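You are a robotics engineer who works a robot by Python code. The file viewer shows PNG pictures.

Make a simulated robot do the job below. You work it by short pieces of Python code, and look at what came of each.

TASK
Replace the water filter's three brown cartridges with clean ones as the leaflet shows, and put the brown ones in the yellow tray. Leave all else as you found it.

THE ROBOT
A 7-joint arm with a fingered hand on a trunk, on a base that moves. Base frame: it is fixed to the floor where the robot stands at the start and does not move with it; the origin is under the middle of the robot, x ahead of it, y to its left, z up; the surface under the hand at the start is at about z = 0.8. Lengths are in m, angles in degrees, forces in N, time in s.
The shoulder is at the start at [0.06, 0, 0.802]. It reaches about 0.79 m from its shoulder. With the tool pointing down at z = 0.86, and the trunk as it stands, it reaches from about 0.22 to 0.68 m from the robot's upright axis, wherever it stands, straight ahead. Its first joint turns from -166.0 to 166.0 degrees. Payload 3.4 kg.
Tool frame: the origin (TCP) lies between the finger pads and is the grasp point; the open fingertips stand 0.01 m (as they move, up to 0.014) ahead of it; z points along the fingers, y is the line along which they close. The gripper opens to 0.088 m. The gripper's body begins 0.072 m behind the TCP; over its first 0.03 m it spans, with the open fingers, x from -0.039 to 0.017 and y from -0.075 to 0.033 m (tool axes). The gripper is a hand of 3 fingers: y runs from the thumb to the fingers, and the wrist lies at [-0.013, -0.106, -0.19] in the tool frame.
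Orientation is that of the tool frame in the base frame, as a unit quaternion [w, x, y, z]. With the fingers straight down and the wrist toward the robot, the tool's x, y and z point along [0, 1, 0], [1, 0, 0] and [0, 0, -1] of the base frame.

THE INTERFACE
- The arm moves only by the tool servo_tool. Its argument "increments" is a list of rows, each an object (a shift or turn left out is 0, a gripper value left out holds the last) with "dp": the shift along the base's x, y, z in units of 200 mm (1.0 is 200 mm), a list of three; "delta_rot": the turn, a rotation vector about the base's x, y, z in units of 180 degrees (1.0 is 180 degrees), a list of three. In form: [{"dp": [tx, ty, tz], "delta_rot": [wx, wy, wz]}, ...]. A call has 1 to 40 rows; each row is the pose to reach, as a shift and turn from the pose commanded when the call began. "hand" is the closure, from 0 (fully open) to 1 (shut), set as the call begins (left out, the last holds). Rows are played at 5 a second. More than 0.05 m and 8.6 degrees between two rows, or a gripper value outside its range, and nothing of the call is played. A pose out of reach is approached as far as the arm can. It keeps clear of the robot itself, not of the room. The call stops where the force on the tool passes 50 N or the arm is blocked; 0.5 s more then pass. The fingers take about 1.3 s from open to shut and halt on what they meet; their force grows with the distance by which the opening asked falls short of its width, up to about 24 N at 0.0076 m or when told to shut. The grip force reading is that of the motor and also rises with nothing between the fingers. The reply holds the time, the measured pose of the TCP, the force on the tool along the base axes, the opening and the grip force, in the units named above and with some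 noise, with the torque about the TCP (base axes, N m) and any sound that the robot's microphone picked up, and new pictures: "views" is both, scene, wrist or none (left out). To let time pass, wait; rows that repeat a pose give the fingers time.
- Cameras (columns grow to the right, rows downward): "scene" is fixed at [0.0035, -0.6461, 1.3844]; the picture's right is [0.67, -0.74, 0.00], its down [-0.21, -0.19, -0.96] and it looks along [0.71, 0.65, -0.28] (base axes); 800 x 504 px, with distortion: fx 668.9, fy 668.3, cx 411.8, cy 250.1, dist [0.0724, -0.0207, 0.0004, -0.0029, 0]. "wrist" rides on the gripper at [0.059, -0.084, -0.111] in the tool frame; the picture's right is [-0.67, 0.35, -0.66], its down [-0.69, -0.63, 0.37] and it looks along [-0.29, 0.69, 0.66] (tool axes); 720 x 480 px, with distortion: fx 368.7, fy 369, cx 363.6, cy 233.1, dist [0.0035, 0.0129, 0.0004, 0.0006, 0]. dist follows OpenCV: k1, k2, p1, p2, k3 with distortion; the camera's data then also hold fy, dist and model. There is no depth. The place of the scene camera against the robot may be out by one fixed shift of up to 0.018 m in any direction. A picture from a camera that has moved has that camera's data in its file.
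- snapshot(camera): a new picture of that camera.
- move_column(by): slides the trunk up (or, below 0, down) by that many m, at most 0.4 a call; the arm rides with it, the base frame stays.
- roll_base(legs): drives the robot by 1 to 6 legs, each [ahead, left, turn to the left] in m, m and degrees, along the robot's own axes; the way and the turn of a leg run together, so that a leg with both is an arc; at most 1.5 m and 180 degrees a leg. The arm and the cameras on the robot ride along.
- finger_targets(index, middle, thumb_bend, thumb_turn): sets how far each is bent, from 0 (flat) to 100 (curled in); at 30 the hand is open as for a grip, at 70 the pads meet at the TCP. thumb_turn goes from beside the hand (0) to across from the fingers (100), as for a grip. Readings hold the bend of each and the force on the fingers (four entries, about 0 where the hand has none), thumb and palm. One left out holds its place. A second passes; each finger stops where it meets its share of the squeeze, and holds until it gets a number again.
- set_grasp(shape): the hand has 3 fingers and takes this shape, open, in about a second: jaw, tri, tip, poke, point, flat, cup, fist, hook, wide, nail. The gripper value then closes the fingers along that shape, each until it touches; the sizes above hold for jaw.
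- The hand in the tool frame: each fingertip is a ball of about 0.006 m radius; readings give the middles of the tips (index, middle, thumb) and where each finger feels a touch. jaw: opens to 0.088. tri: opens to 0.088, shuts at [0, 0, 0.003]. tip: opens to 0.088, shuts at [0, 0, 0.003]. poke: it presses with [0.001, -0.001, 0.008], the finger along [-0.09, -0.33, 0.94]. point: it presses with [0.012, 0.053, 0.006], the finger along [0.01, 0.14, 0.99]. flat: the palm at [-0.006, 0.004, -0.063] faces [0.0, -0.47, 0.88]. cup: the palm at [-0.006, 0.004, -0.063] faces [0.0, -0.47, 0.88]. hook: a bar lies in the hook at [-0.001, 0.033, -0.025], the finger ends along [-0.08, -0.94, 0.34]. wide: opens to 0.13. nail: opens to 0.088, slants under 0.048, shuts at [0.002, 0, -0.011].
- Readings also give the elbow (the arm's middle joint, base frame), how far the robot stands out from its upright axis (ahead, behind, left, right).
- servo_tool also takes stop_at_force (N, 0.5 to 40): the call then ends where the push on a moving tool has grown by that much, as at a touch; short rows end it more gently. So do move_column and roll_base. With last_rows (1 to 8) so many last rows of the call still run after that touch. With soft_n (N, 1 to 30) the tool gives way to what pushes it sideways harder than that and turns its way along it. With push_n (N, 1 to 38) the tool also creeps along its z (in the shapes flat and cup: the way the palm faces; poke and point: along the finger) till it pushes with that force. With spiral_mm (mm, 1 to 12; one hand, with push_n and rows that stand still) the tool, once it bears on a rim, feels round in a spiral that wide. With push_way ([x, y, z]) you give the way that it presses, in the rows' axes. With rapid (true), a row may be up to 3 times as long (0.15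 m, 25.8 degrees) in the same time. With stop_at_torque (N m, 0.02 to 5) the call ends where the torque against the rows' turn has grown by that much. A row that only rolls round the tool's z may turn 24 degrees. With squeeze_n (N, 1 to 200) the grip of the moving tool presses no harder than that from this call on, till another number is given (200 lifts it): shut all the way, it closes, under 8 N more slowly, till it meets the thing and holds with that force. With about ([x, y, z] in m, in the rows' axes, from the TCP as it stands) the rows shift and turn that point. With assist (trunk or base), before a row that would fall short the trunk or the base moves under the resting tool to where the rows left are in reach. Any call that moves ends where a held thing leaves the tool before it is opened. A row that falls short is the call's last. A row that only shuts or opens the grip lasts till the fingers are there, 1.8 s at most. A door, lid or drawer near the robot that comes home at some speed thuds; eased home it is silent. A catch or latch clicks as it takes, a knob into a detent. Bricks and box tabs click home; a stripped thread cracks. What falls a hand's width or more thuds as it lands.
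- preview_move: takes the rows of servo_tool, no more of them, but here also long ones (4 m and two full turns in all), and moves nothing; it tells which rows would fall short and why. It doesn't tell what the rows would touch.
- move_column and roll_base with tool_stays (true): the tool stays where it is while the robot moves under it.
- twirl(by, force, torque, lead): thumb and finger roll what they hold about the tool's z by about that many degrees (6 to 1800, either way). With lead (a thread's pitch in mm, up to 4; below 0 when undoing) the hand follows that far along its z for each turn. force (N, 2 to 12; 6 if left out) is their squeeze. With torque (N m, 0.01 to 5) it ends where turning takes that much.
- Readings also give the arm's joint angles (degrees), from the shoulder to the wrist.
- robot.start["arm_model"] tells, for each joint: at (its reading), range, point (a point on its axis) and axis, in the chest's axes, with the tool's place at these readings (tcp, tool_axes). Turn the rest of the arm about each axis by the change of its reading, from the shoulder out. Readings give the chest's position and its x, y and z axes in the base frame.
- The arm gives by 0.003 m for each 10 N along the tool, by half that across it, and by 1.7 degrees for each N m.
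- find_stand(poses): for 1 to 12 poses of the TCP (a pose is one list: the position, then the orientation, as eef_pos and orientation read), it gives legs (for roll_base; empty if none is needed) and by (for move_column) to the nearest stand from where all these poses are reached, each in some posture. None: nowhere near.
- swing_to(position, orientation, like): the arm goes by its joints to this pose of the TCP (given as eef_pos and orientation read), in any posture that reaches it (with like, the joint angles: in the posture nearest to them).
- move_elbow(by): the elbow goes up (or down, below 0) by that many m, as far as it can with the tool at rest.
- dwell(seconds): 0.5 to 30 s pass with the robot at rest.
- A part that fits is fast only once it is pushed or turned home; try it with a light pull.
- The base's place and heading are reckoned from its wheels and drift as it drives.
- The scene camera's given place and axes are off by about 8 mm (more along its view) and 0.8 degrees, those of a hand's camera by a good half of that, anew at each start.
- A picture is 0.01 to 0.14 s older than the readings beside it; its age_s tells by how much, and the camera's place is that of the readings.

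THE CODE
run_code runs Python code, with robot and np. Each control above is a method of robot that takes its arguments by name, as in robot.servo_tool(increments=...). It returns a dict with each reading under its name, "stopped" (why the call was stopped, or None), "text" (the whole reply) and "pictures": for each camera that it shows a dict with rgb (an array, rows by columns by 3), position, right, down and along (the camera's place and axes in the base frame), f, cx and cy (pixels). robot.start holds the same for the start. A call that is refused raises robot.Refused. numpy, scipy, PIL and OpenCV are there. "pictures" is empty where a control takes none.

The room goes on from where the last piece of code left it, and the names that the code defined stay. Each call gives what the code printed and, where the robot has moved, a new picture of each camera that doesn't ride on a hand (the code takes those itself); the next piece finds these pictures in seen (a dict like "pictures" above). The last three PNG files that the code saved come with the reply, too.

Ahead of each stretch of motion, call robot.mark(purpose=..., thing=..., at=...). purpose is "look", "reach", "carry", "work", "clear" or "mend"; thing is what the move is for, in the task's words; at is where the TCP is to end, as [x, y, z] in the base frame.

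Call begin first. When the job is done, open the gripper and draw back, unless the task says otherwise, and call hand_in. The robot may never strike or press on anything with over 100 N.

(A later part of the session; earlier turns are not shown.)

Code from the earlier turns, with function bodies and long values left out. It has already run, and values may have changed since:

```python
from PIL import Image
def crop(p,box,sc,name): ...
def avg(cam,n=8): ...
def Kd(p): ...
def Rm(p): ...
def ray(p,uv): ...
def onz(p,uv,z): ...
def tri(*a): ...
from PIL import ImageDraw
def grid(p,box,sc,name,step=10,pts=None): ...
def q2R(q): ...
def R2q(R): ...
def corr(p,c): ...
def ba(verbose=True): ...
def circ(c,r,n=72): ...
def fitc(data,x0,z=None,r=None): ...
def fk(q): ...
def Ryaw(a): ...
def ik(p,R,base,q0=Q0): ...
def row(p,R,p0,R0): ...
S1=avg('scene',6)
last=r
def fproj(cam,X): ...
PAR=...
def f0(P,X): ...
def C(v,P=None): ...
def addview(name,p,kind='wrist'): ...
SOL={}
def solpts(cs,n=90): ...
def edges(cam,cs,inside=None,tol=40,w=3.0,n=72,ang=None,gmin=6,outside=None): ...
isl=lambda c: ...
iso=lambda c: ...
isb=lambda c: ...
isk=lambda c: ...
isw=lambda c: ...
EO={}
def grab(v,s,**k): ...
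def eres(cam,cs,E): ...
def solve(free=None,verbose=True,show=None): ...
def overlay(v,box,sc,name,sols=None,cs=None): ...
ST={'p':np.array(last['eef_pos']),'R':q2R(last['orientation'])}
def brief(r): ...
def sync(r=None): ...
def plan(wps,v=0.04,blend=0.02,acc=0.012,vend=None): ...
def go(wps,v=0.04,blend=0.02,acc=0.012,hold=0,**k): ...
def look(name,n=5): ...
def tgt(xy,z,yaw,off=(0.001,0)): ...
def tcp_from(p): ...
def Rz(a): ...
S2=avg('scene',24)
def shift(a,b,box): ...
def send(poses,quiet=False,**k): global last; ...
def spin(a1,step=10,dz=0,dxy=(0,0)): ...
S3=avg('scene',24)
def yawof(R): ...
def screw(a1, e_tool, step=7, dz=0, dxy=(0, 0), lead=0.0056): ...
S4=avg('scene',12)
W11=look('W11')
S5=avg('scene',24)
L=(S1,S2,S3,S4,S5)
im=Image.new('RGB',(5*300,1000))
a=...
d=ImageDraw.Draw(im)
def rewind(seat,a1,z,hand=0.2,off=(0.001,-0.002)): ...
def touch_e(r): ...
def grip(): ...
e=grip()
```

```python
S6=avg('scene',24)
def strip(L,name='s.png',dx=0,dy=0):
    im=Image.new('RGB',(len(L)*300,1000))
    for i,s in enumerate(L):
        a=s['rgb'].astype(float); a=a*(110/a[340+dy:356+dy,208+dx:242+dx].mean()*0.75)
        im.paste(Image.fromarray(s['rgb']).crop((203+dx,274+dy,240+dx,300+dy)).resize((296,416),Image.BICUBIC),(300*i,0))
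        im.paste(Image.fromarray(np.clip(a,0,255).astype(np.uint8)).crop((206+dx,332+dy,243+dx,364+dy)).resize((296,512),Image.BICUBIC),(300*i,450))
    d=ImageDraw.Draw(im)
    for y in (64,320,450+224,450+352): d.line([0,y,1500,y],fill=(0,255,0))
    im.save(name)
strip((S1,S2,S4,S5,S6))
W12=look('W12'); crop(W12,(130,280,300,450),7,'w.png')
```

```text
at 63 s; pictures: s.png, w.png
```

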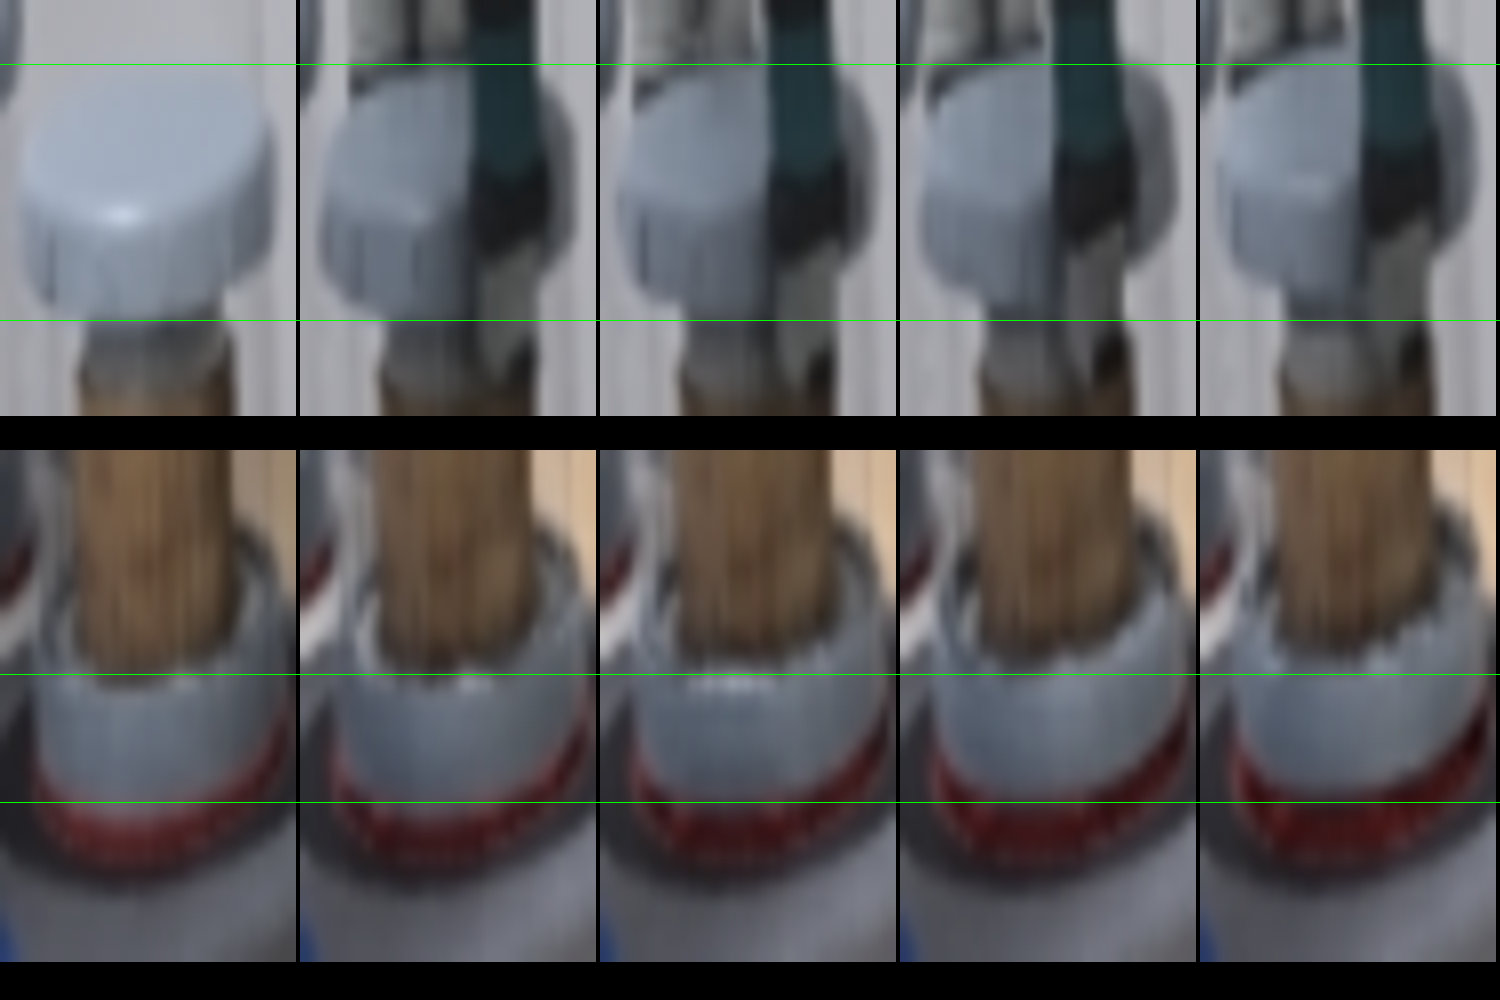

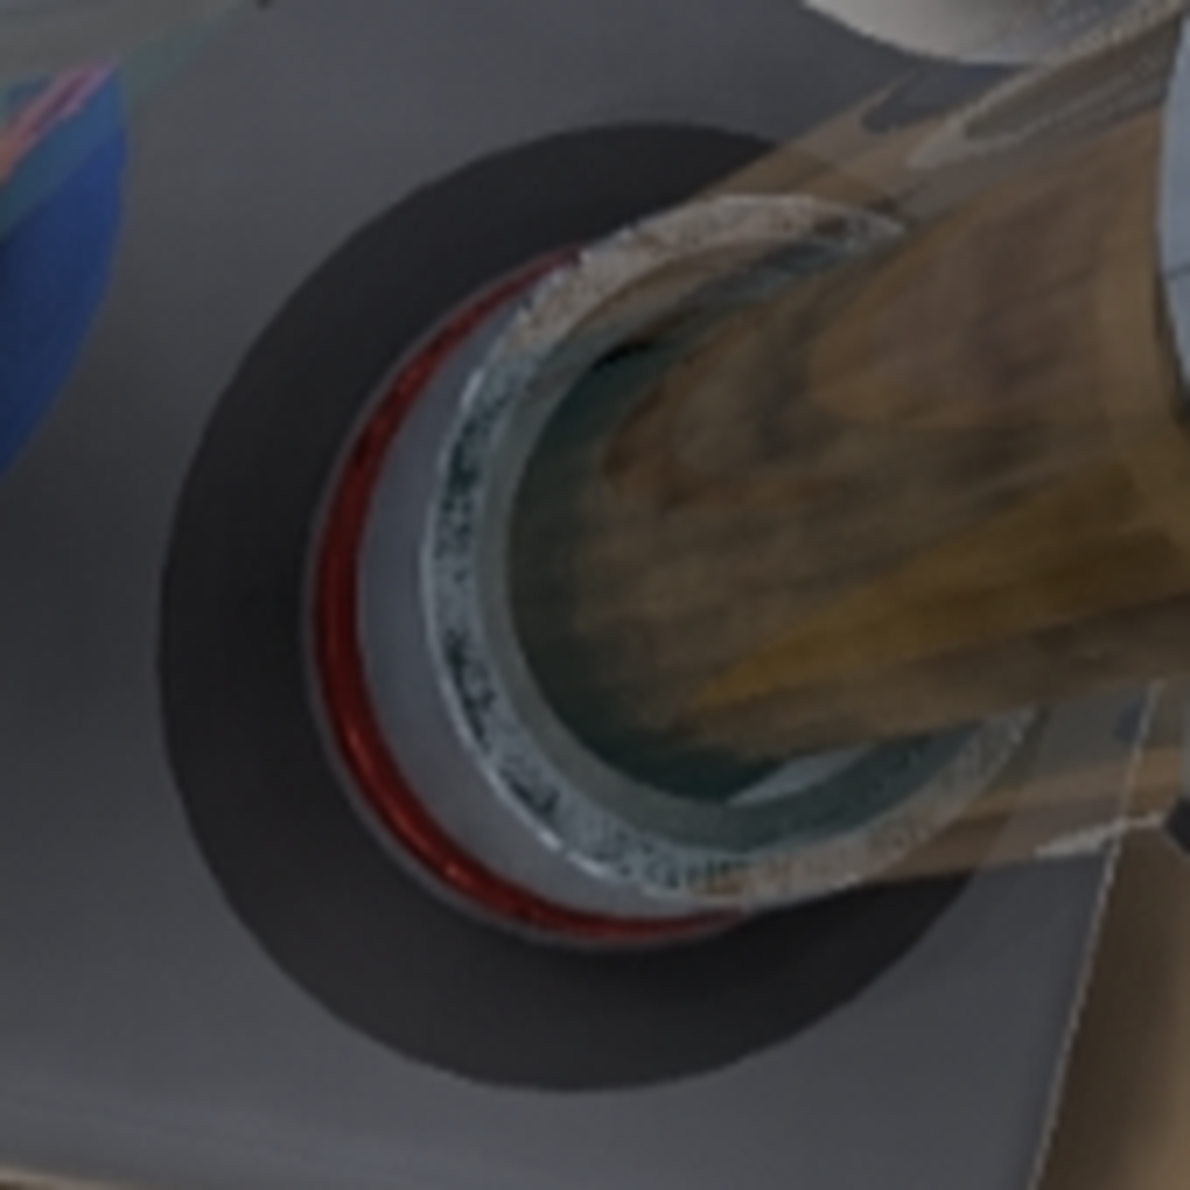

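```python
rewind('K',-52,0.9685,off=(0.0015,-0.002))
e=grip()
for i,a1 in enumerate((14,80)):
    ps=screw(a1,e,dz=0.003 if i==0 else 0,lead=0.003,step=8)
    r=send(ps+[ps[-1]]*2,stop_at_torque=0.5)
    if r['stopped'] or r['mean force'][2]>-2.5: break
```

```text
{'time_s': 68.1, 'stopped': None, 'eef_pos': [0.6342, 0.46, 0.9689], 'ft_force': [0.7, 0.5, 0.0], 'moment': [0.03, 0.0, -0.02], 'gripper_width': 0.0712, 'gripper_force': 0.1, 'finger forces': [0.0, 0.0, 0.1, 0.1, 0.0, 0.0], 'joint angles': [-49.6, 53.4, -45.2, 57.2, -1.1, 68.2, 75.3]} yaw -52.1 z [ 0.004 -0.005 -1.   ]
   > joints allow a turn about the tool's z of: [20.0, -140.0]
{'time_s': 70.0, 'stopped': None, 'eef_pos': [0.6344, 0.4602, 0.9688], 'ft_force': [0.4, -0.4, 0.2], 'moment': [0.01, -0.01, 0.01], 'gripper_width': 0.0468, 'gripper_force': 23.9, 'finger forces': [14.9, 8.2, 0.1, 0.0, 23.0, 0.0], 'joint angles': [-49.6, 53.4, -45.2, 57.1, -1.1, 68.2, 75.2]} yaw -51.9 z [ 0.004 -0.005 -1.   ]
   > mean force: [0.15, 0.01, -0.18]
   > touch: [[0.0053, 0.0245, 0.003], [-0.0093, 0.0243, 0.0024], [-0.0003, -0.0312, 0.0019]]
   > joints allow a turn about the tool's z of: [20.0, -140.0]
e [ 0.    -0.003]
{'time_s': 72.9, 'stopped': None, 'eef_pos': [0.6347, 0.4649, 0.9702], 'ft_force': [-1.7, -1.1, -7.0], 'moment': [0.01, -0.06, -0.05], 'gripper_width': 0.0456, 'gripper_force': 24.7, 'finger forces': [14.8, 8.6, 0.0, 0.0, 25.2, 0.0], 'joint angles': [-26.2, 29.9, -12.6, 84.0, 6.8, 29.6, -0.7]} yaw 13.8 z [ 0.004 -0.008 -1.   ]
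   > mean force: [-2.95, -0.82, -6.75]
   > touch: [[0.0052, 0.0242, 0.0032], [-0.0078, 0.0227, 0.0026], [-0.0006, -0.0309, 0.0019]]
   > joints allow a turn about the tool's z of: [80.0, -80.0]
{'time_s': 75.8, 'stopped': None, 'eef_pos': [0.6328, 0.4664, 0.9712], 'ft_force': [-6.2, -2.3, -8.9], 'moment': [0.02, 0.0, -0.05], 'gripper_width': 0.043, 'gripper_force': 24.3, 'finger forces': [14.2, 7.8, 0.0, 0.0, 25.5, 0.0], 'joint angles': [2.1, 50.4, 18.6, 51.6, 22.3, 67.7, -77.4]} yaw 80.0 z [ 0.006  0.001 -1.   ]
   > mean force: [-5.83, -3.02, -9.79]
   > touch: [[0.005, 0.0236, 0.0026], [-0.0076, 0.0229, 0.0035], [0.0018, -0.0319, 0.0021]]
   > joints allow a turn about the tool's z of: [150.0, -10.0]
at 76 s; pictures: scene
```

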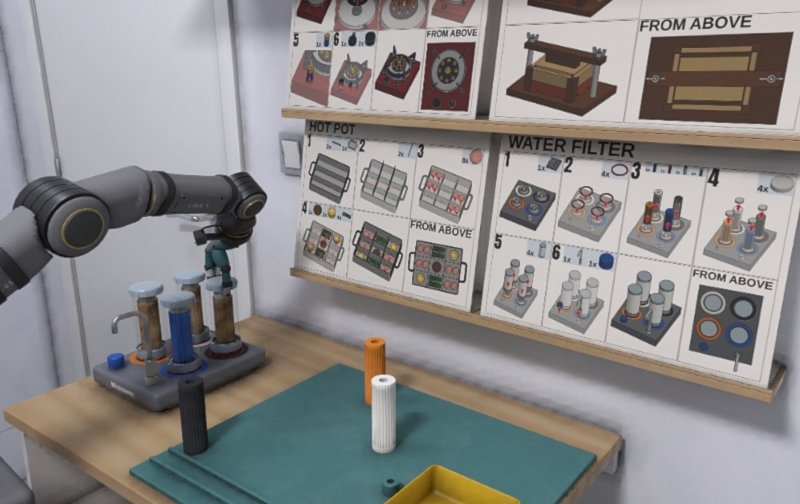

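```python
S7=avg('scene',24)
strip((S1,S4,S5,S6,S7))
```

```text
at 76 s; pictures: s.png
```

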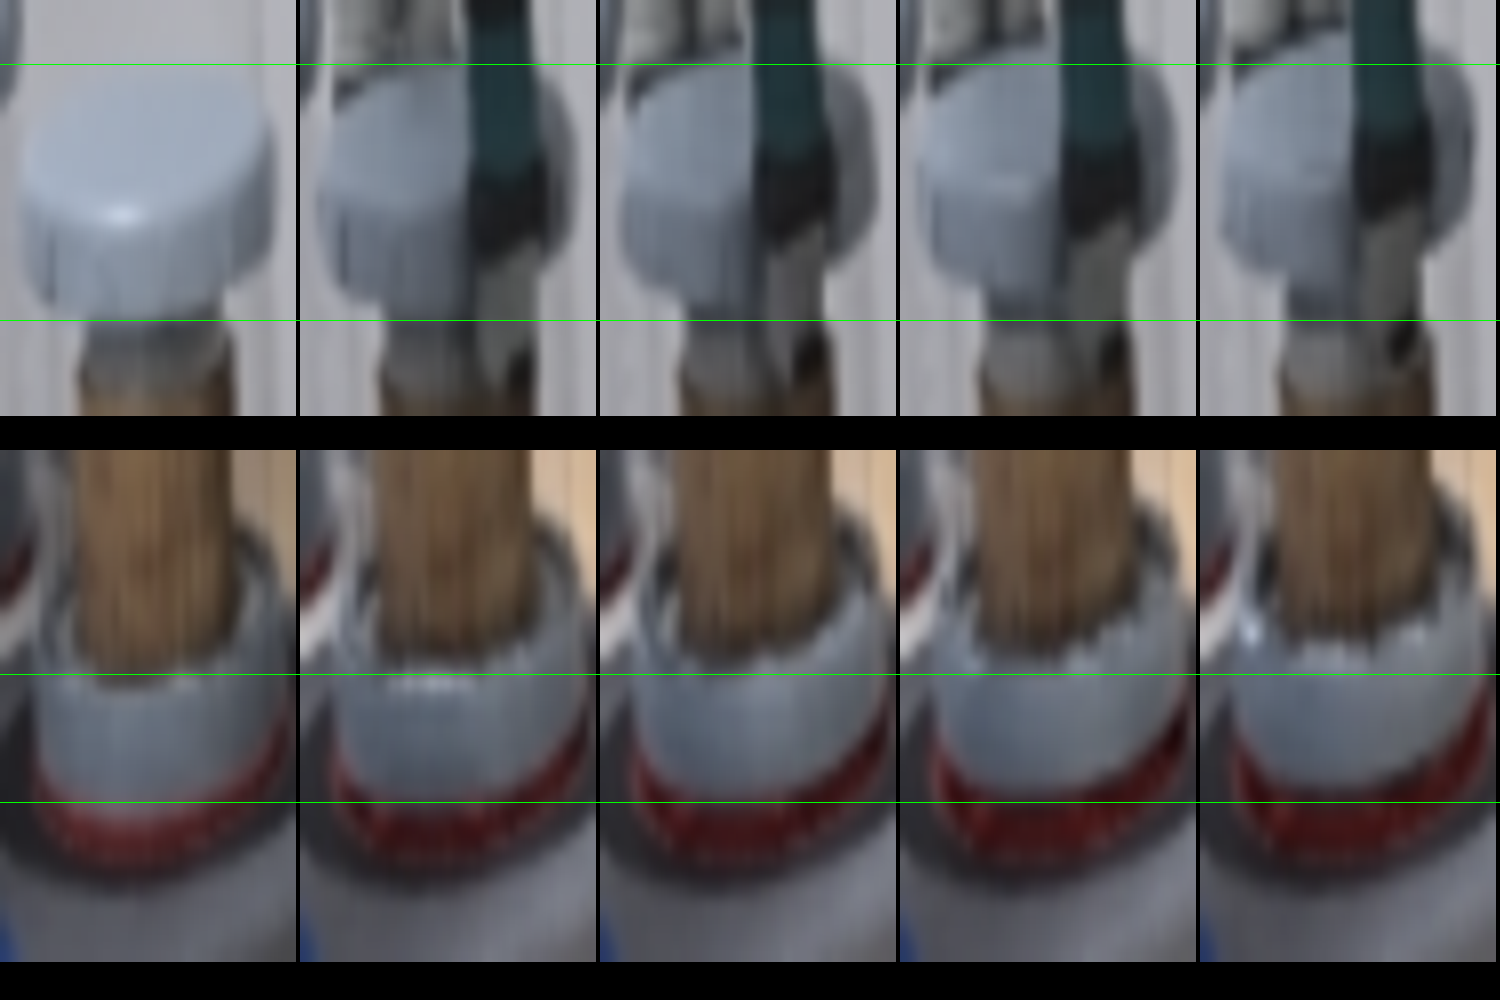

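```python
rewind('K',-52,0.9695,off=(0.002,-0.003))
e=grip()
for i,a1 in enumerate((-7,37,80)):
    ps=screw(a1,e*0.7,dz=0.003 if i==0 else 0,lead=0.003,step=8)
    r=send(ps+[ps[-1]]*2,stop_at_torque=0.5)
    if r['stopped'] or r['mean force'][2]>-2.5: break
```

```text
{'time_s': 81.0, 'stopped': None, 'eef_pos': [0.6342, 0.4619, 0.9701], 'ft_force': [-0.8, -0.5, -0.2], 'moment': [0.03, 0.0, -0.01], 'gripper_width': 0.0728, 'gripper_force': 0.1, 'finger forces': [0.0, 0.1, 0.0, 0.0, 0.0, 0.0], 'joint angles': [-49.1, 53.3, -44.3, 56.4, -1.8, 69.0, 75.5]} yaw -52.2 z [-0.001 -0.004 -1.   ]
   > joints allow a turn about the tool's z of: [20.0, -140.0]
{'time_s': 83.0, 'stopped': None, 'eef_pos': [0.6339, 0.4617, 0.9701], 'ft_force': [0.2, 0.5, 0.2], 'moment': [0.02, 0.01, 0.02], 'gripper_width': 0.0493, 'gripper_force': 23.6, 'finger forces': [11.7, 5.4, 0.0, 0.0, 17.0, 0.0], 'joint angles': [-49.2, 53.2, -44.3, 56.7, -1.8, 68.9, 75.4]} yaw -52.1 z [ 0.    -0.006 -1.   ]
   > mean force: [-0.05, -0.14, -0.02]
   > touch: [[0.0053, 0.0263, 0.0032], [-0.0094, 0.025, 0.0026], [-0.0002, -0.0295, 0.0024]]
   > joints allow a turn about the tool's z of: [20.0, -140.0]
e [ 0.       -0.001525]
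{'time_s': 85.5, 'stopped': None, 'eef_pos': [0.6347, 0.4632, 0.9697], 'ft_force': [-1.6, -2.9, -5.5], 'moment': [-0.01, -0.04, -0.07], 'gripper_width': 0.0428, 'gripper_force': 23.8, 'finger forces': [14.7, 8.8, 0.0, 0.0, 23.8, 0.0], 'joint angles': [-42.6, 33.5, -29.6, 82.2, -2.9, 34.7, 31.4]} yaw -6.8 z [ 0.002 -0.006 -1.   ]
   > mean force: [-1.29, -2.54, -5.87]
   > touch: [[0.0032, 0.025, 0.0031], [-0.0085, 0.0255, 0.0027], [0.0016, -0.0305, 0.0003]]
   > joints allow a turn about the tool's z of: [60.0, -100.0]
{'time_s': 87.5, 'stopped': None, 'eef_pos': [0.6341, 0.4643, 0.9706], 'ft_force': [-4.4, -0.9, -7.9], 'moment': [-0.01, -0.04, -0.1], 'gripper_width': 0.0417, 'gripper_force': 23.7, 'finger forces': [14.8, 7.8, 0.1, 0.0, 26.0, 0.0], 'joint angles': [-6.6, 32.1, 7.2, 79.9, 18.5, 35.1, -36.9]} yaw 37.0 z [ 0.006 -0.001 -1.   ]
   > mean force: [-4.02, -1.13, -7.46]
   > touch: [[0.0052, 0.0237, 0.0033], [-0.0078, 0.0231, 0.0025], [0.0007, -0.0315, 0.0009]]
   > joints allow a turn about the tool's z of: [100.0, -50.0]
{'time_s': 89.6, 'stopped': None, 'eef_pos': [0.6346, 0.4653, 0.9709], 'ft_force': [-3.3, -0.6, -4.7], 'moment': [0.06, -0.05, -0.03], 'gripper_width': 0.0417, 'gripper_force': 24.2, 'finger forces': [15.6, 7.9, 0.0, 0.0, 24.3, 0.1], 'joint angles': [2.3, 50.1, 18.8, 52.0, 22.1, 67.3, -77.2]} yaw 79.7 z [ 0.006  0.001 -1.   ]
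   > mean force: [-3.96, -0.47, -5.69]
   > touch: [[0.0056, 0.0245, 0.0036], [-0.0076, 0.0235, 0.0031], [0.0015, -0.0315, 0.0015]]
   > joints allow a turn about the tool's z of: [150.0, -10.0]
at 90 s; pictures: scene
```

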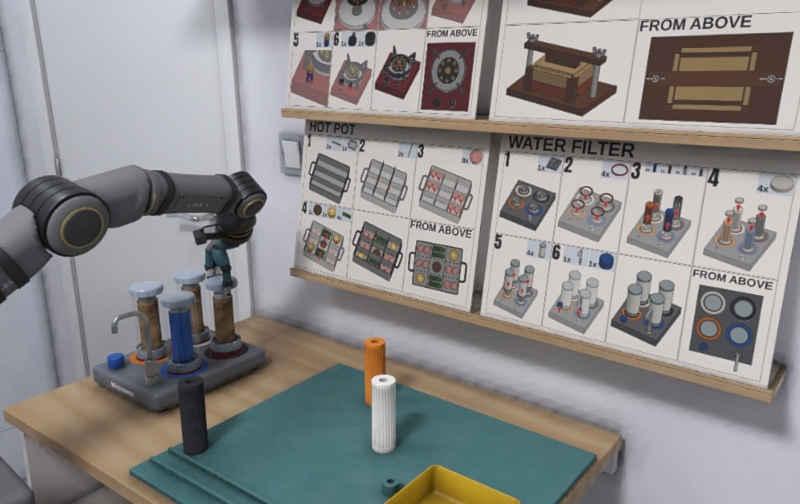

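```python
S8=avg('scene',24)
strip((S1,S5,S6,S7,S8))
W13=look('W13'); crop(W13,(130,280,300,450),7,'w.png')
```

```text
at 90 s; pictures: s.png, w.png
```

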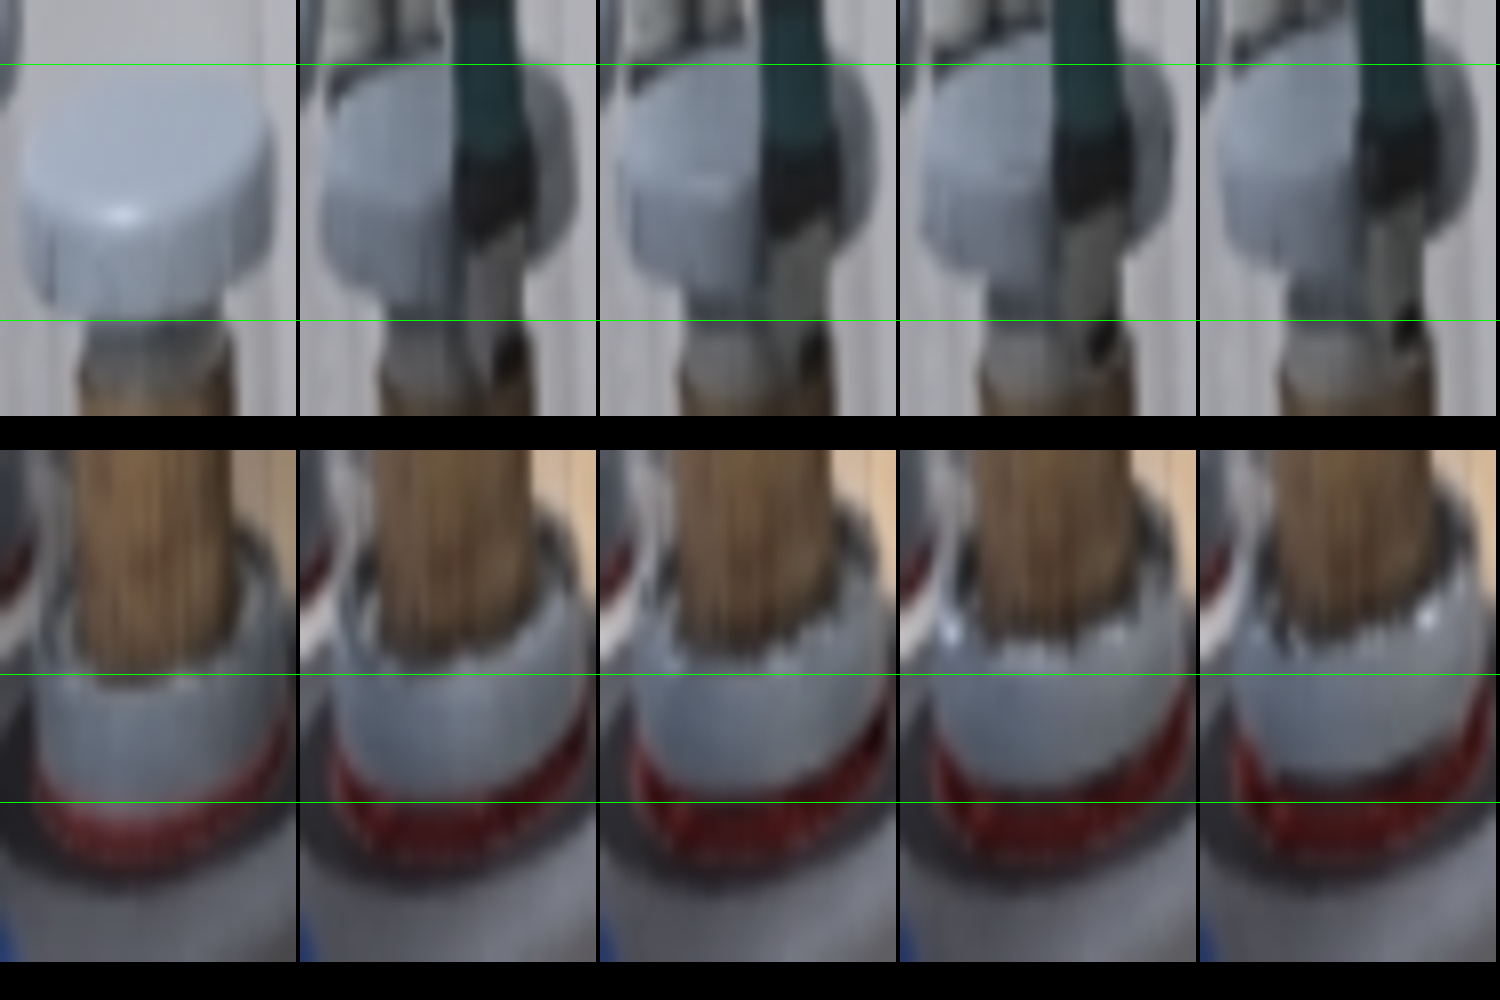

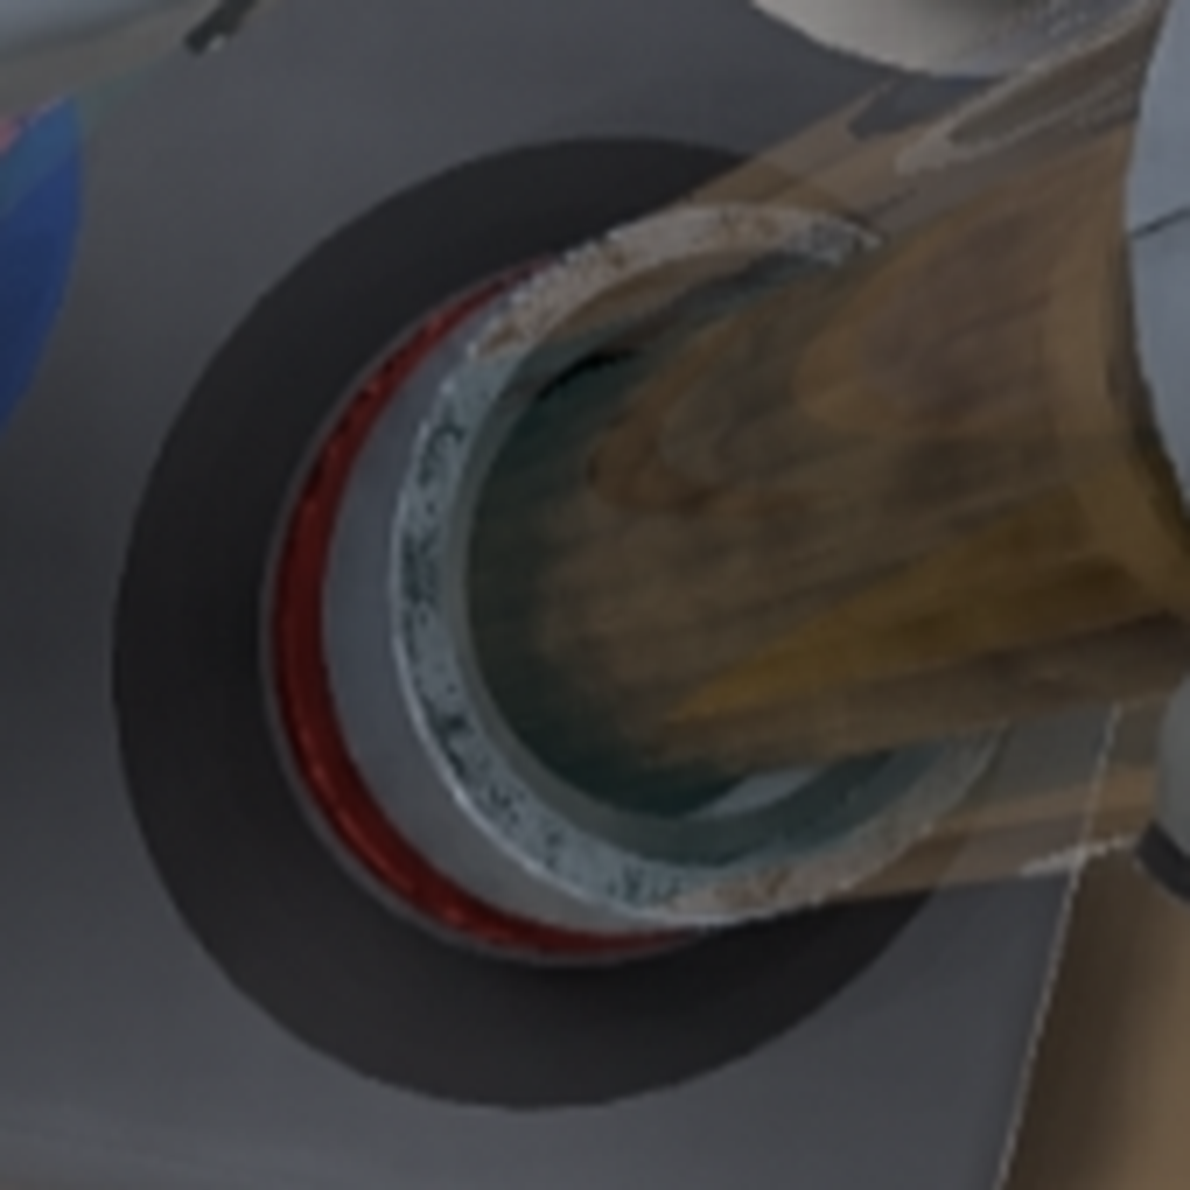

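```python
rewind('K',-52,0.9705,off=(0.0025,-0.0025))
e=grip()
for i,a1 in enumerate((-7,37,80)):
    ps=screw(a1,e*0.7,dz=0.003 if i==0 else 0,lead=0.003,step=8)
    r=send(ps+[ps[-1]]*2,stop_at_torque=0.5)
    if r['stopped'] or r['mean force'][2]>-2.5: break
```

```text
{'time_s': 95.2, 'stopped': None, 'eef_pos': [0.6338, 0.4622, 0.9717], 'ft_force': [-0.7, -0.3, 0.7], 'moment': [0.03, 0.01, 0.01], 'gripper_width': 0.0707, 'gripper_force': 0.1, 'finger forces': [0.0, 0.0, 0.0, 0.2, 0.0, 0.0], 'joint angles': [-49.0, 52.9, -43.7, 56.7, -2.5, 68.7, 75.8]} yaw -51.9 z [ 0.002 -0.006 -1.   ]
   > joints allow a turn about the tool's z of: [20.0, -140.0]
{'time_s': 97.0, 'stopped': None, 'eef_pos': [0.6337, 0.4626, 0.9713], 'ft_force': [-0.9, 0.5, 0.2], 'moment': [-0.05, -0.04, -0.02], 'gripper_width': 0.048, 'gripper_force': 24.0, 'finger forces': [13.5, 7.0, 0.1, 0.1, 21.3, 0.0], 'joint angles': [-49.1, 52.9, -43.7, 56.7, -2.5, 68.6, 75.8]} yaw -51.9 z [ 0.002 -0.006 -1.   ]
   > mean force: [-0.01, 0.16, -0.18]
   > touch: [[0.0045, 0.0264, 0.0028], [-0.0073, 0.0262, 0.0033], [0.0, -0.0299, 0.0005]]
   > joints allow a turn about the tool's z of: [20.0, -140.0]
e [ 0.     -0.0014]
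{'time_s': 99.3, 'stopped': None, 'eef_pos': [0.6337, 0.4636, 0.9716], 'ft_force': [-0.4, 2.4, -6.4], 'moment': [-0.03, -0.1, -0.05], 'gripper_width': 0.043, 'gripper_force': 23.8, 'finger forces': [14.8, 8.7, 0.0, 0.1, 25.5, 0.0], 'joint angles': [-42.4, 33.3, -29.2, 82.1, -3.7, 34.9, 31.9]} yaw -6.8 z [ 0.005 -0.009 -1.   ]
   > mean force: [-2.27, 1.97, -6.18]
   > touch: [[0.0043, 0.0258, 0.0025], [-0.0092, 0.0253, 0.0035], [0.0, -0.0301, 0.0018]]
   > joints allow a turn about the tool's z of: [60.0, -100.0]
{'time_s': 101.5, 'stopped': None, 'eef_pos': [0.6351, 0.4655, 0.9722], 'ft_force': [-7.1, -0.2, -4.6], 'moment': [0.05, -0.08, -0.06], 'gripper_width': 0.0425, 'gripper_force': 23.3, 'finger forces': [13.5, 7.4, 0.0, 0.0, 27.5, 0.1], 'joint angles': [-6.2, 32.2, 7.7, 79.6, 18.5, 35.4, -36.7]} yaw 37.0 z [ 0.007  0.001 -1.   ]
   > mean force: [-7.82, 0.38, -5.47]
   > touch: [[0.0058, 0.0239, 0.0028], [-0.007, 0.025, 0.0036], [0.0002, -0.0307, 0.0012]]
   > joints allow a turn about the tool's z of: [100.0, -50.0]
{'time_s': 103.5, 'stopped': None, 'eef_pos': [0.6347, 0.4652, 0.9727], 'ft_force': [-8.0, 1.2, -5.2], 'moment': [0.18, -0.04, -0.06], 'gripper_width': 0.0425, 'gripper_force': 24.0, 'finger forces': [15.5, 7.8, 0.1, 0.0, 24.0, 0.0], 'joint angles': [2.1, 50.9, 18.8, 50.5, 21.8, 68.4, -76.9]} yaw 79.9 z [ 0.004 -0.    -1.   ]
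   > mean force: [-8.72, 1.02, -5.36]
   > touch: [[0.0059, 0.025, 0.0028], [-0.0067, 0.024, 0.003], [0.0016, -0.0309, 0.0013]]
   > joints allow a turn about the tool's z of: [150.0, -10.0]
at 104 s; pictures: scene
```

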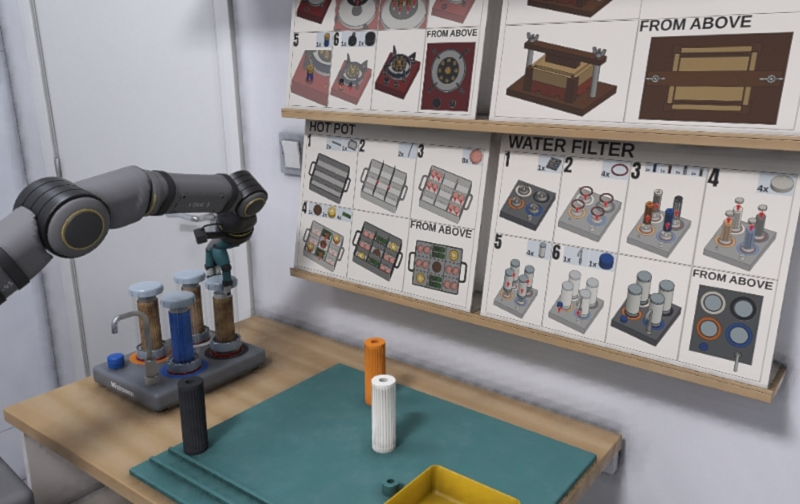

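```python
S9=avg('scene',16)
rewind('K',-52,0.9715,off=(0.002,-0.002))
e=grip()
for i,a1 in enumerate((14,80)):
    ps=screw(a1,e*0.7,dz=0.0035 if i==0 else 0,dxy=(-0.001,0),lead=0.003,step=8)
    r=send(ps+[ps[-1]]*2,stop_at_torque=0.5)
    if r['stopped'] or r['mean force'][2]>-2.5: break
S10=avg('scene',16)
strip((S1,S7,S8,S9,S10))
```

```text
{'time_s': 108.9, 'stopped': None, 'eef_pos': [0.6342, 0.4622, 0.9733], 'ft_force': [-0.7, -0.5, -0.2], 'moment': [0.0, 0.0, 0.0], 'gripper_width': 0.0718, 'gripper_force': 0.0, 'finger forces': [0.0, 0.1, 0.0, 0.1, 0.1, 0.0], 'joint angles': [-48.7, 53.0, -43.5, 56.2, -2.6, 68.9, 75.6]} yaw -51.9 z [ 0.004 -0.005 -1.   ]
   > joints allow a turn about the tool's z of: [20.0, -140.0]
{'time_s': 110.8, 'stopped': None, 'eef_pos': [0.6343, 0.4623, 0.9729], 'ft_force': [0.5, 0.2, 0.0], 'moment': [-0.01, -0.01, -0.01], 'gripper_width': 0.0499, 'gripper_force': 23.7, 'finger forces': [8.5, 4.4, 0.0, 0.0, 13.3, 0.1], 'joint angles': [-48.7, 53.0, -43.5, 56.3, -2.6, 68.8, 75.6]} yaw -51.8 z [ 0.002 -0.006 -1.   ]
   > mean force: [0.01, 0.03, 0.09]
   > touch: [[0.0042, 0.0246, 0.0026], [-0.0078, 0.0252, 0.0031], [-0.0004, -0.0284, 0.001]]
   > joints allow a turn about the tool's z of: [20.0, -140.0]
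e [ 0.      -0.00135]
{'time_s': 113.8, 'stopped': None, 'eef_pos': [0.633, 0.4639, 0.9724], 'ft_force': [0.1, 2.9, -3.4], 'moment': [0.02, -0.13, -0.02], 'gripper_width': 0.0432, 'gripper_force': 24.0, 'finger forces': [15.2, 10.0, 0.0, 0.0, 22.9, 0.1], 'joint angles': [-25.5, 29.1, -11.5, 84.5, 5.8, 29.7, -0.6]} yaw 14.4 z [ 0.008 -0.009 -1.   ]
   > mean force: [0.46, 3.37, -3.57]
   > touch: [[0.0053, 0.0252, 0.0031], [-0.0079, 0.026, 0.0032], [-0.0003, -0.0298, 0.0015]]
   > joints allow a turn about the tool's z of: [80.0, -80.0]
{'time_s': 116.7, 'stopped': None, 'eef_pos': [0.6302, 0.4649, 0.9727], 'ft_force': [-5.0, -0.8, -4.7], 'moment': [0.15, -0.02, -0.09], 'gripper_width': 0.043, 'gripper_force': 23.9, 'finger forces': [15.1, 8.8, 0.0, 0.0, 24.1, 0.0], 'joint angles': [2.5, 49.8, 19.0, 52.3, 22.0, 67.6, -77.4]} yaw 80.0 z [ 0.006  0.001 -1.   ]
   > mean force: [-6.19, 0.31, -5.2]
   > touch: [[0.004, 0.0256, 0.0028], [-0.0081, 0.0253, 0.0028], [0.0013, -0.0296, 0.0007]]
   > joints allow a turn about the tool's z of: [150.0, -10.0]
at 117 s; pictures: scene, s.png
```

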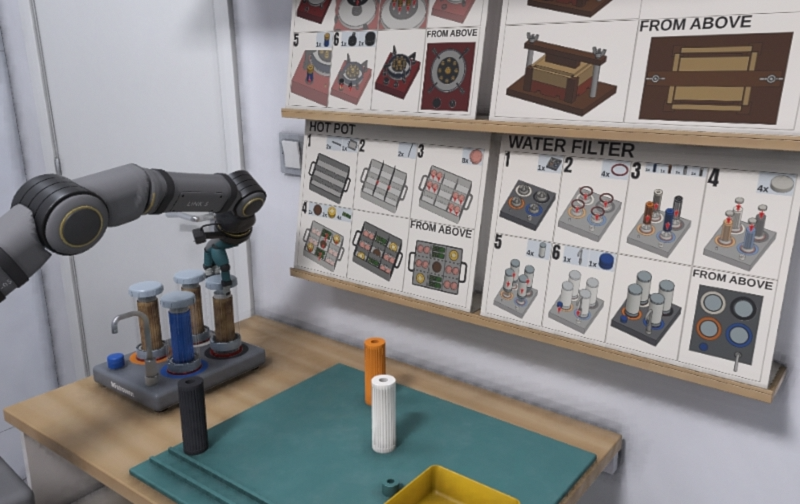

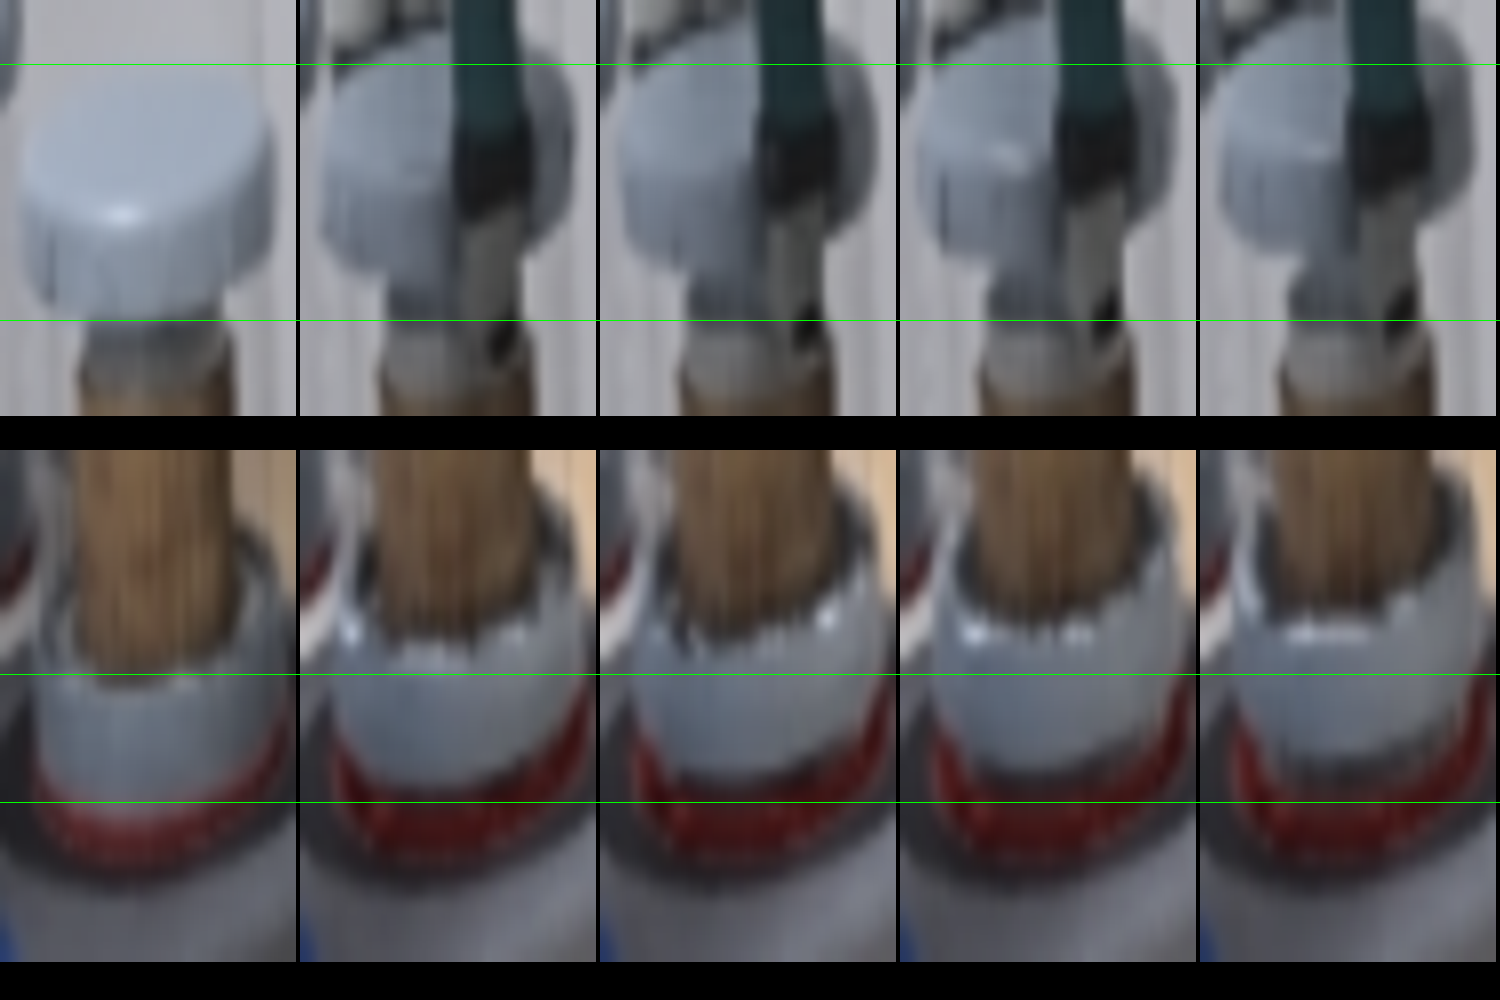

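```python
tot=932
free=False
for k in range(2):
    rewind('K',-52,0.9727+0.0011*k,off=(0.002,-0.002))
    e=grip(); a0=-52
    for i,a1 in enumerate((14,80)):
        ps=screw(a1,e*0.7,dz=0.004 if i==0 else 0,dxy=(-0.0012,0.0003),lead=0.003,step=8)
        r=send(ps+[ps[-1]]*2,stop_at_torque=0.5); tot+=a1-a0;a0=a1; print('TOTAL',tot)
        if r['stopped'] or r['mean force'][2]>-2.5: free=True;break
    if free:break
S11=avg('scene',16)
strip((S1,S8,S9,S10,S11))
```

```text
{'time_s': 122.0, 'stopped': None, 'eef_pos': [0.6349, 0.4615, 0.9725], 'ft_force': [-0.3, -0.4, 0.3], 'moment': [-0.01, -0.03, 0.01], 'gripper_width': 0.0705, 'gripper_force': 0.0, 'finger forces': [0.0, 0.0, 0.0, 0.0, 0.1, 0.0], 'joint angles': [-48.5, 53.0, -43.3, 55.9, -2.7, 69.3, 75.6]} yaw -51.9 z [-0.001 -0.004 -1.   ]
   > joints allow a turn about the tool's z of: [20.0, -140.0]
{'time_s': 123.9, 'stopped': None, 'eef_pos': [0.6342, 0.4625, 0.9725], 'ft_force': [-0.1, 0.9, -0.1], 'moment': [-0.01, -0.08, 0.01], 'gripper_width': 0.044, 'gripper_force': 23.9, 'finger forces': [14.8, 8.5, 0.0, 0.0, 24.1, 0.0], 'joint angles': [-48.7, 52.9, -43.4, 56.1, -2.7, 69.2, 75.6]} yaw -51.8 z [ 0.002 -0.006 -1.   ]
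   > mean force: [-0.01, 0.38, -0.11]
   > touch: [[0.0052, 0.0246, 0.0033], [-0.009, 0.0257, 0.0031], [-0.0002, -0.0292, 0.0007]]
   > joints allow a turn about the tool's z of: [20.0, -140.0]
e [ 0.       -0.001625]
{'time_s': 126.7, 'stopped': None, 'eef_pos': [0.634, 0.4646, 0.9742], 'ft_force': [-3.8, 1.5, -8.7], 'moment': [-0.04, -0.05, -0.03], 'gripper_width': 0.0424, 'gripper_force': 24.0, 'finger forces': [15.0, 8.3, 0.0, 0.1, 25.4, 0.1], 'joint angles': [-25.2, 29.1, -11.4, 84.4, 6.1, 29.8, -0.8]} yaw 14.4 z [ 0.006 -0.005 -1.   ]
   > mean force: [-3.42, 2.36, -8.55]
   > touch: [[0.0047, 0.025, 0.0026], [-0.0088, 0.0248, 0.0032], [0.0013, -0.0299, 0.0009]]
   > joints allow a turn about the tool's z of: [80.0, -80.0]
TOTAL 998
{'time_s': 129.6, 'stopped': None, 'eef_pos': [0.6322, 0.4649, 0.9744], 'ft_force': [-7.4, -1.1, -10.2], 'moment': [0.11, 0.01, -0.05], 'gripper_width': 0.0424, 'gripper_force': 23.8, 'finger forces': [16.0, 8.3, 0.0, 0.0, 25.7, 0.0], 'joint angles': [2.9, 49.5, 19.4, 52.8, 22.1, 67.4, -77.5]} yaw 79.9 z [ 0.008  0.005 -1.   ]
   > mean force: [-6.68, -0.58, -9.64]
   > touch: [[0.0047, 0.0262, 0.0033], [-0.0086, 0.0254, 0.0034], [0.0009, -0.0295, 0.0009]]
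   > joints allow a turn about the tool's z of: [150.0, -10.0]
TOTAL 1064
{'time_s': 135.1, 'stopped': None, 'eef_pos': [0.6356, 0.462, 0.975], 'ft_force': [-0.7, -0.1, -0.2], 'moment': [-0.01, 0.01, -0.02], 'gripper_width': 0.0715, 'gripper_force': 0.0, 'finger forces': [0.0, 0.0, 0.1, 0.0, 0.1, 0.0], 'joint angles': [-48.4, 52.8, -42.9, 55.9, -3.1, 69.4, 75.8]} yaw -51.9 z [-0.002 -0.005 -1.   ]
   > joints allow a turn about the tool's z of: [20.0, -140.0]
{'time_s': 136.9, 'stopped': None, 'eef_pos': [0.6354, 0.4626, 0.9728], 'ft_force': [0.2, 0.8, 0.5], 'moment': [-0.02, -0.05, 0.01], 'gripper_width': 0.0469, 'gripper_force': 24.6, 'finger forces': [14.0, 8.1, 0.0, 0.0, 22.4, 0.0], 'joint angles': [-48.4, 52.8, -42.9, 56.0, -3.1, 69.2, 75.8]} yaw -51.9 z [-0.001 -0.004 -1.   ]
   > mean force: [0.13, -0.04, -0.31]
   > touch: [[0.0049, 0.0251, 0.003], [-0.0084, 0.0262, 0.0029], [-0.0004, -0.0287, 0.0011]]
   > joints allow a turn about the tool's z of: [20.0, -140.0]
e [ 0.       -0.001125]
{'time_s': 140.8, 'stopped': None, 'eef_pos': [0.6333, 0.4646, 0.9788], 'ft_force': [-0.2, -0.9, 0.3], 'moment': [-0.01, 0.0, -0.02], 'gripper_width': 0.043, 'gripper_force': 24.2, 'finger forces': [14.3, 9.2, 0.0, 0.0, 23.8, 0.0], 'joint angles': [-25.0, 29.2, -11.1, 83.4, 5.8, 30.7, -0.1]} yaw 14.0 z [ 0.003  0.    -1.   ]
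   > mean force: [0.24, -0.01, -0.99]
   > touch: [[0.0036, 0.0249, 0.0022], [-0.0098, 0.0253, 0.0034], [-0.0012, -0.0305, 0.0011]]
   > joints allow a turn about the tool's z of: [80.0, -80.0]
TOTAL 1130
at 141 s; pictures: scene, s.png
```

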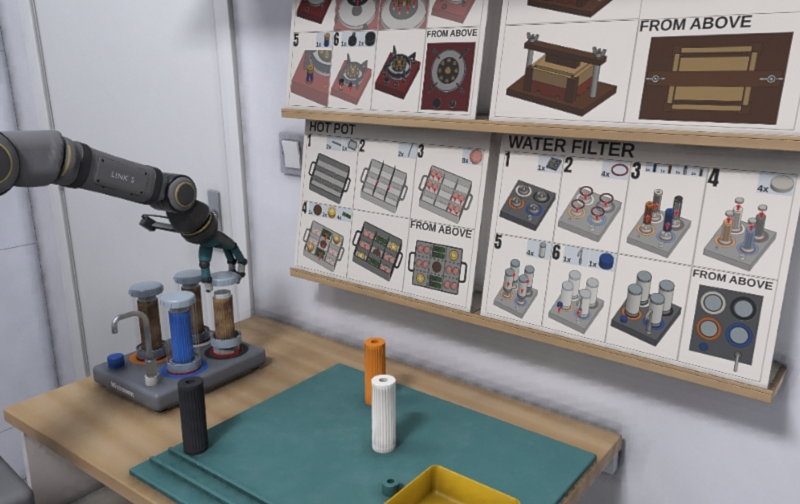

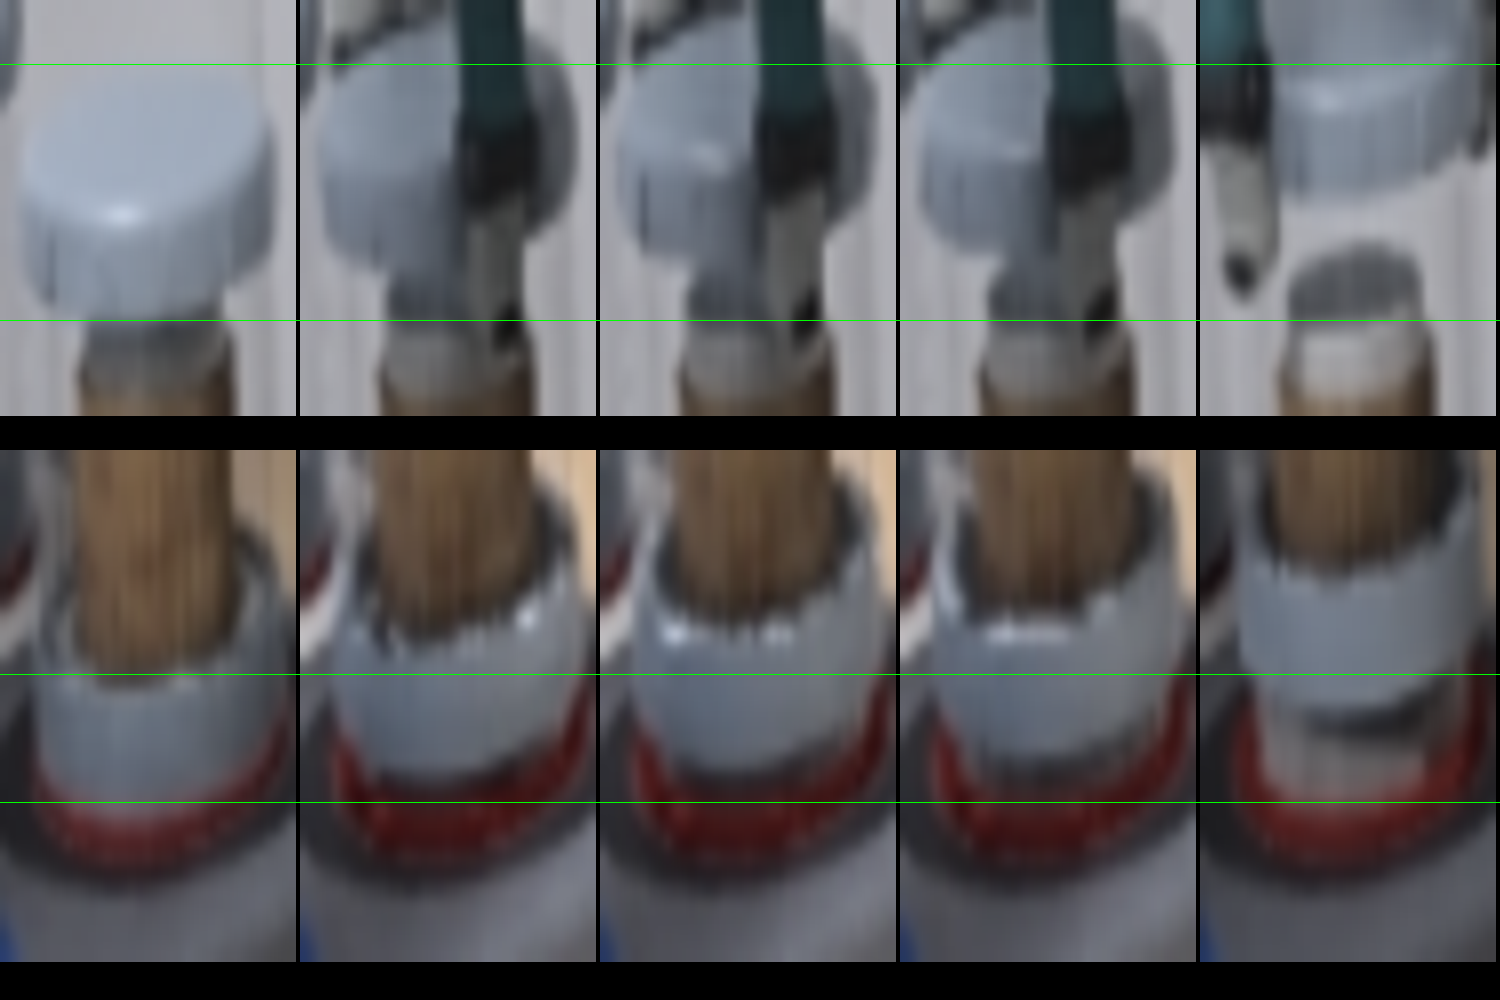

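```python
W14=look('W14')
def foot(x,y,z): return [(x,y,z,0.028),(x,y,z+0.013,0.028)]
sK=PAR['sK']
overlay('W14',(120,200,460,460),4,'w.png',['ringK'],[[(c[0],c[1],c[2]+0.0145,c[3]) for c in SOL['lidK'](PAR)],foot(*sK,0.842+0.0145)])
overlay(dict(C('S1'),rgb=S11['rgb']),(190,255,260,370),9,'s.png',None,[[(c[0],c[1],c[2]+0.0145,c[3]) for c in SOL['lidK'](PAR)],foot(*sK,0.842+0.0145),[(*sK,0.957,0.0155),(*sK,0.966,0.0155)],[(*sK,0.842,0.018),(*sK,0.957,0.018)]])
```

```text
at 141 s; pictures: w.png, s.png
```

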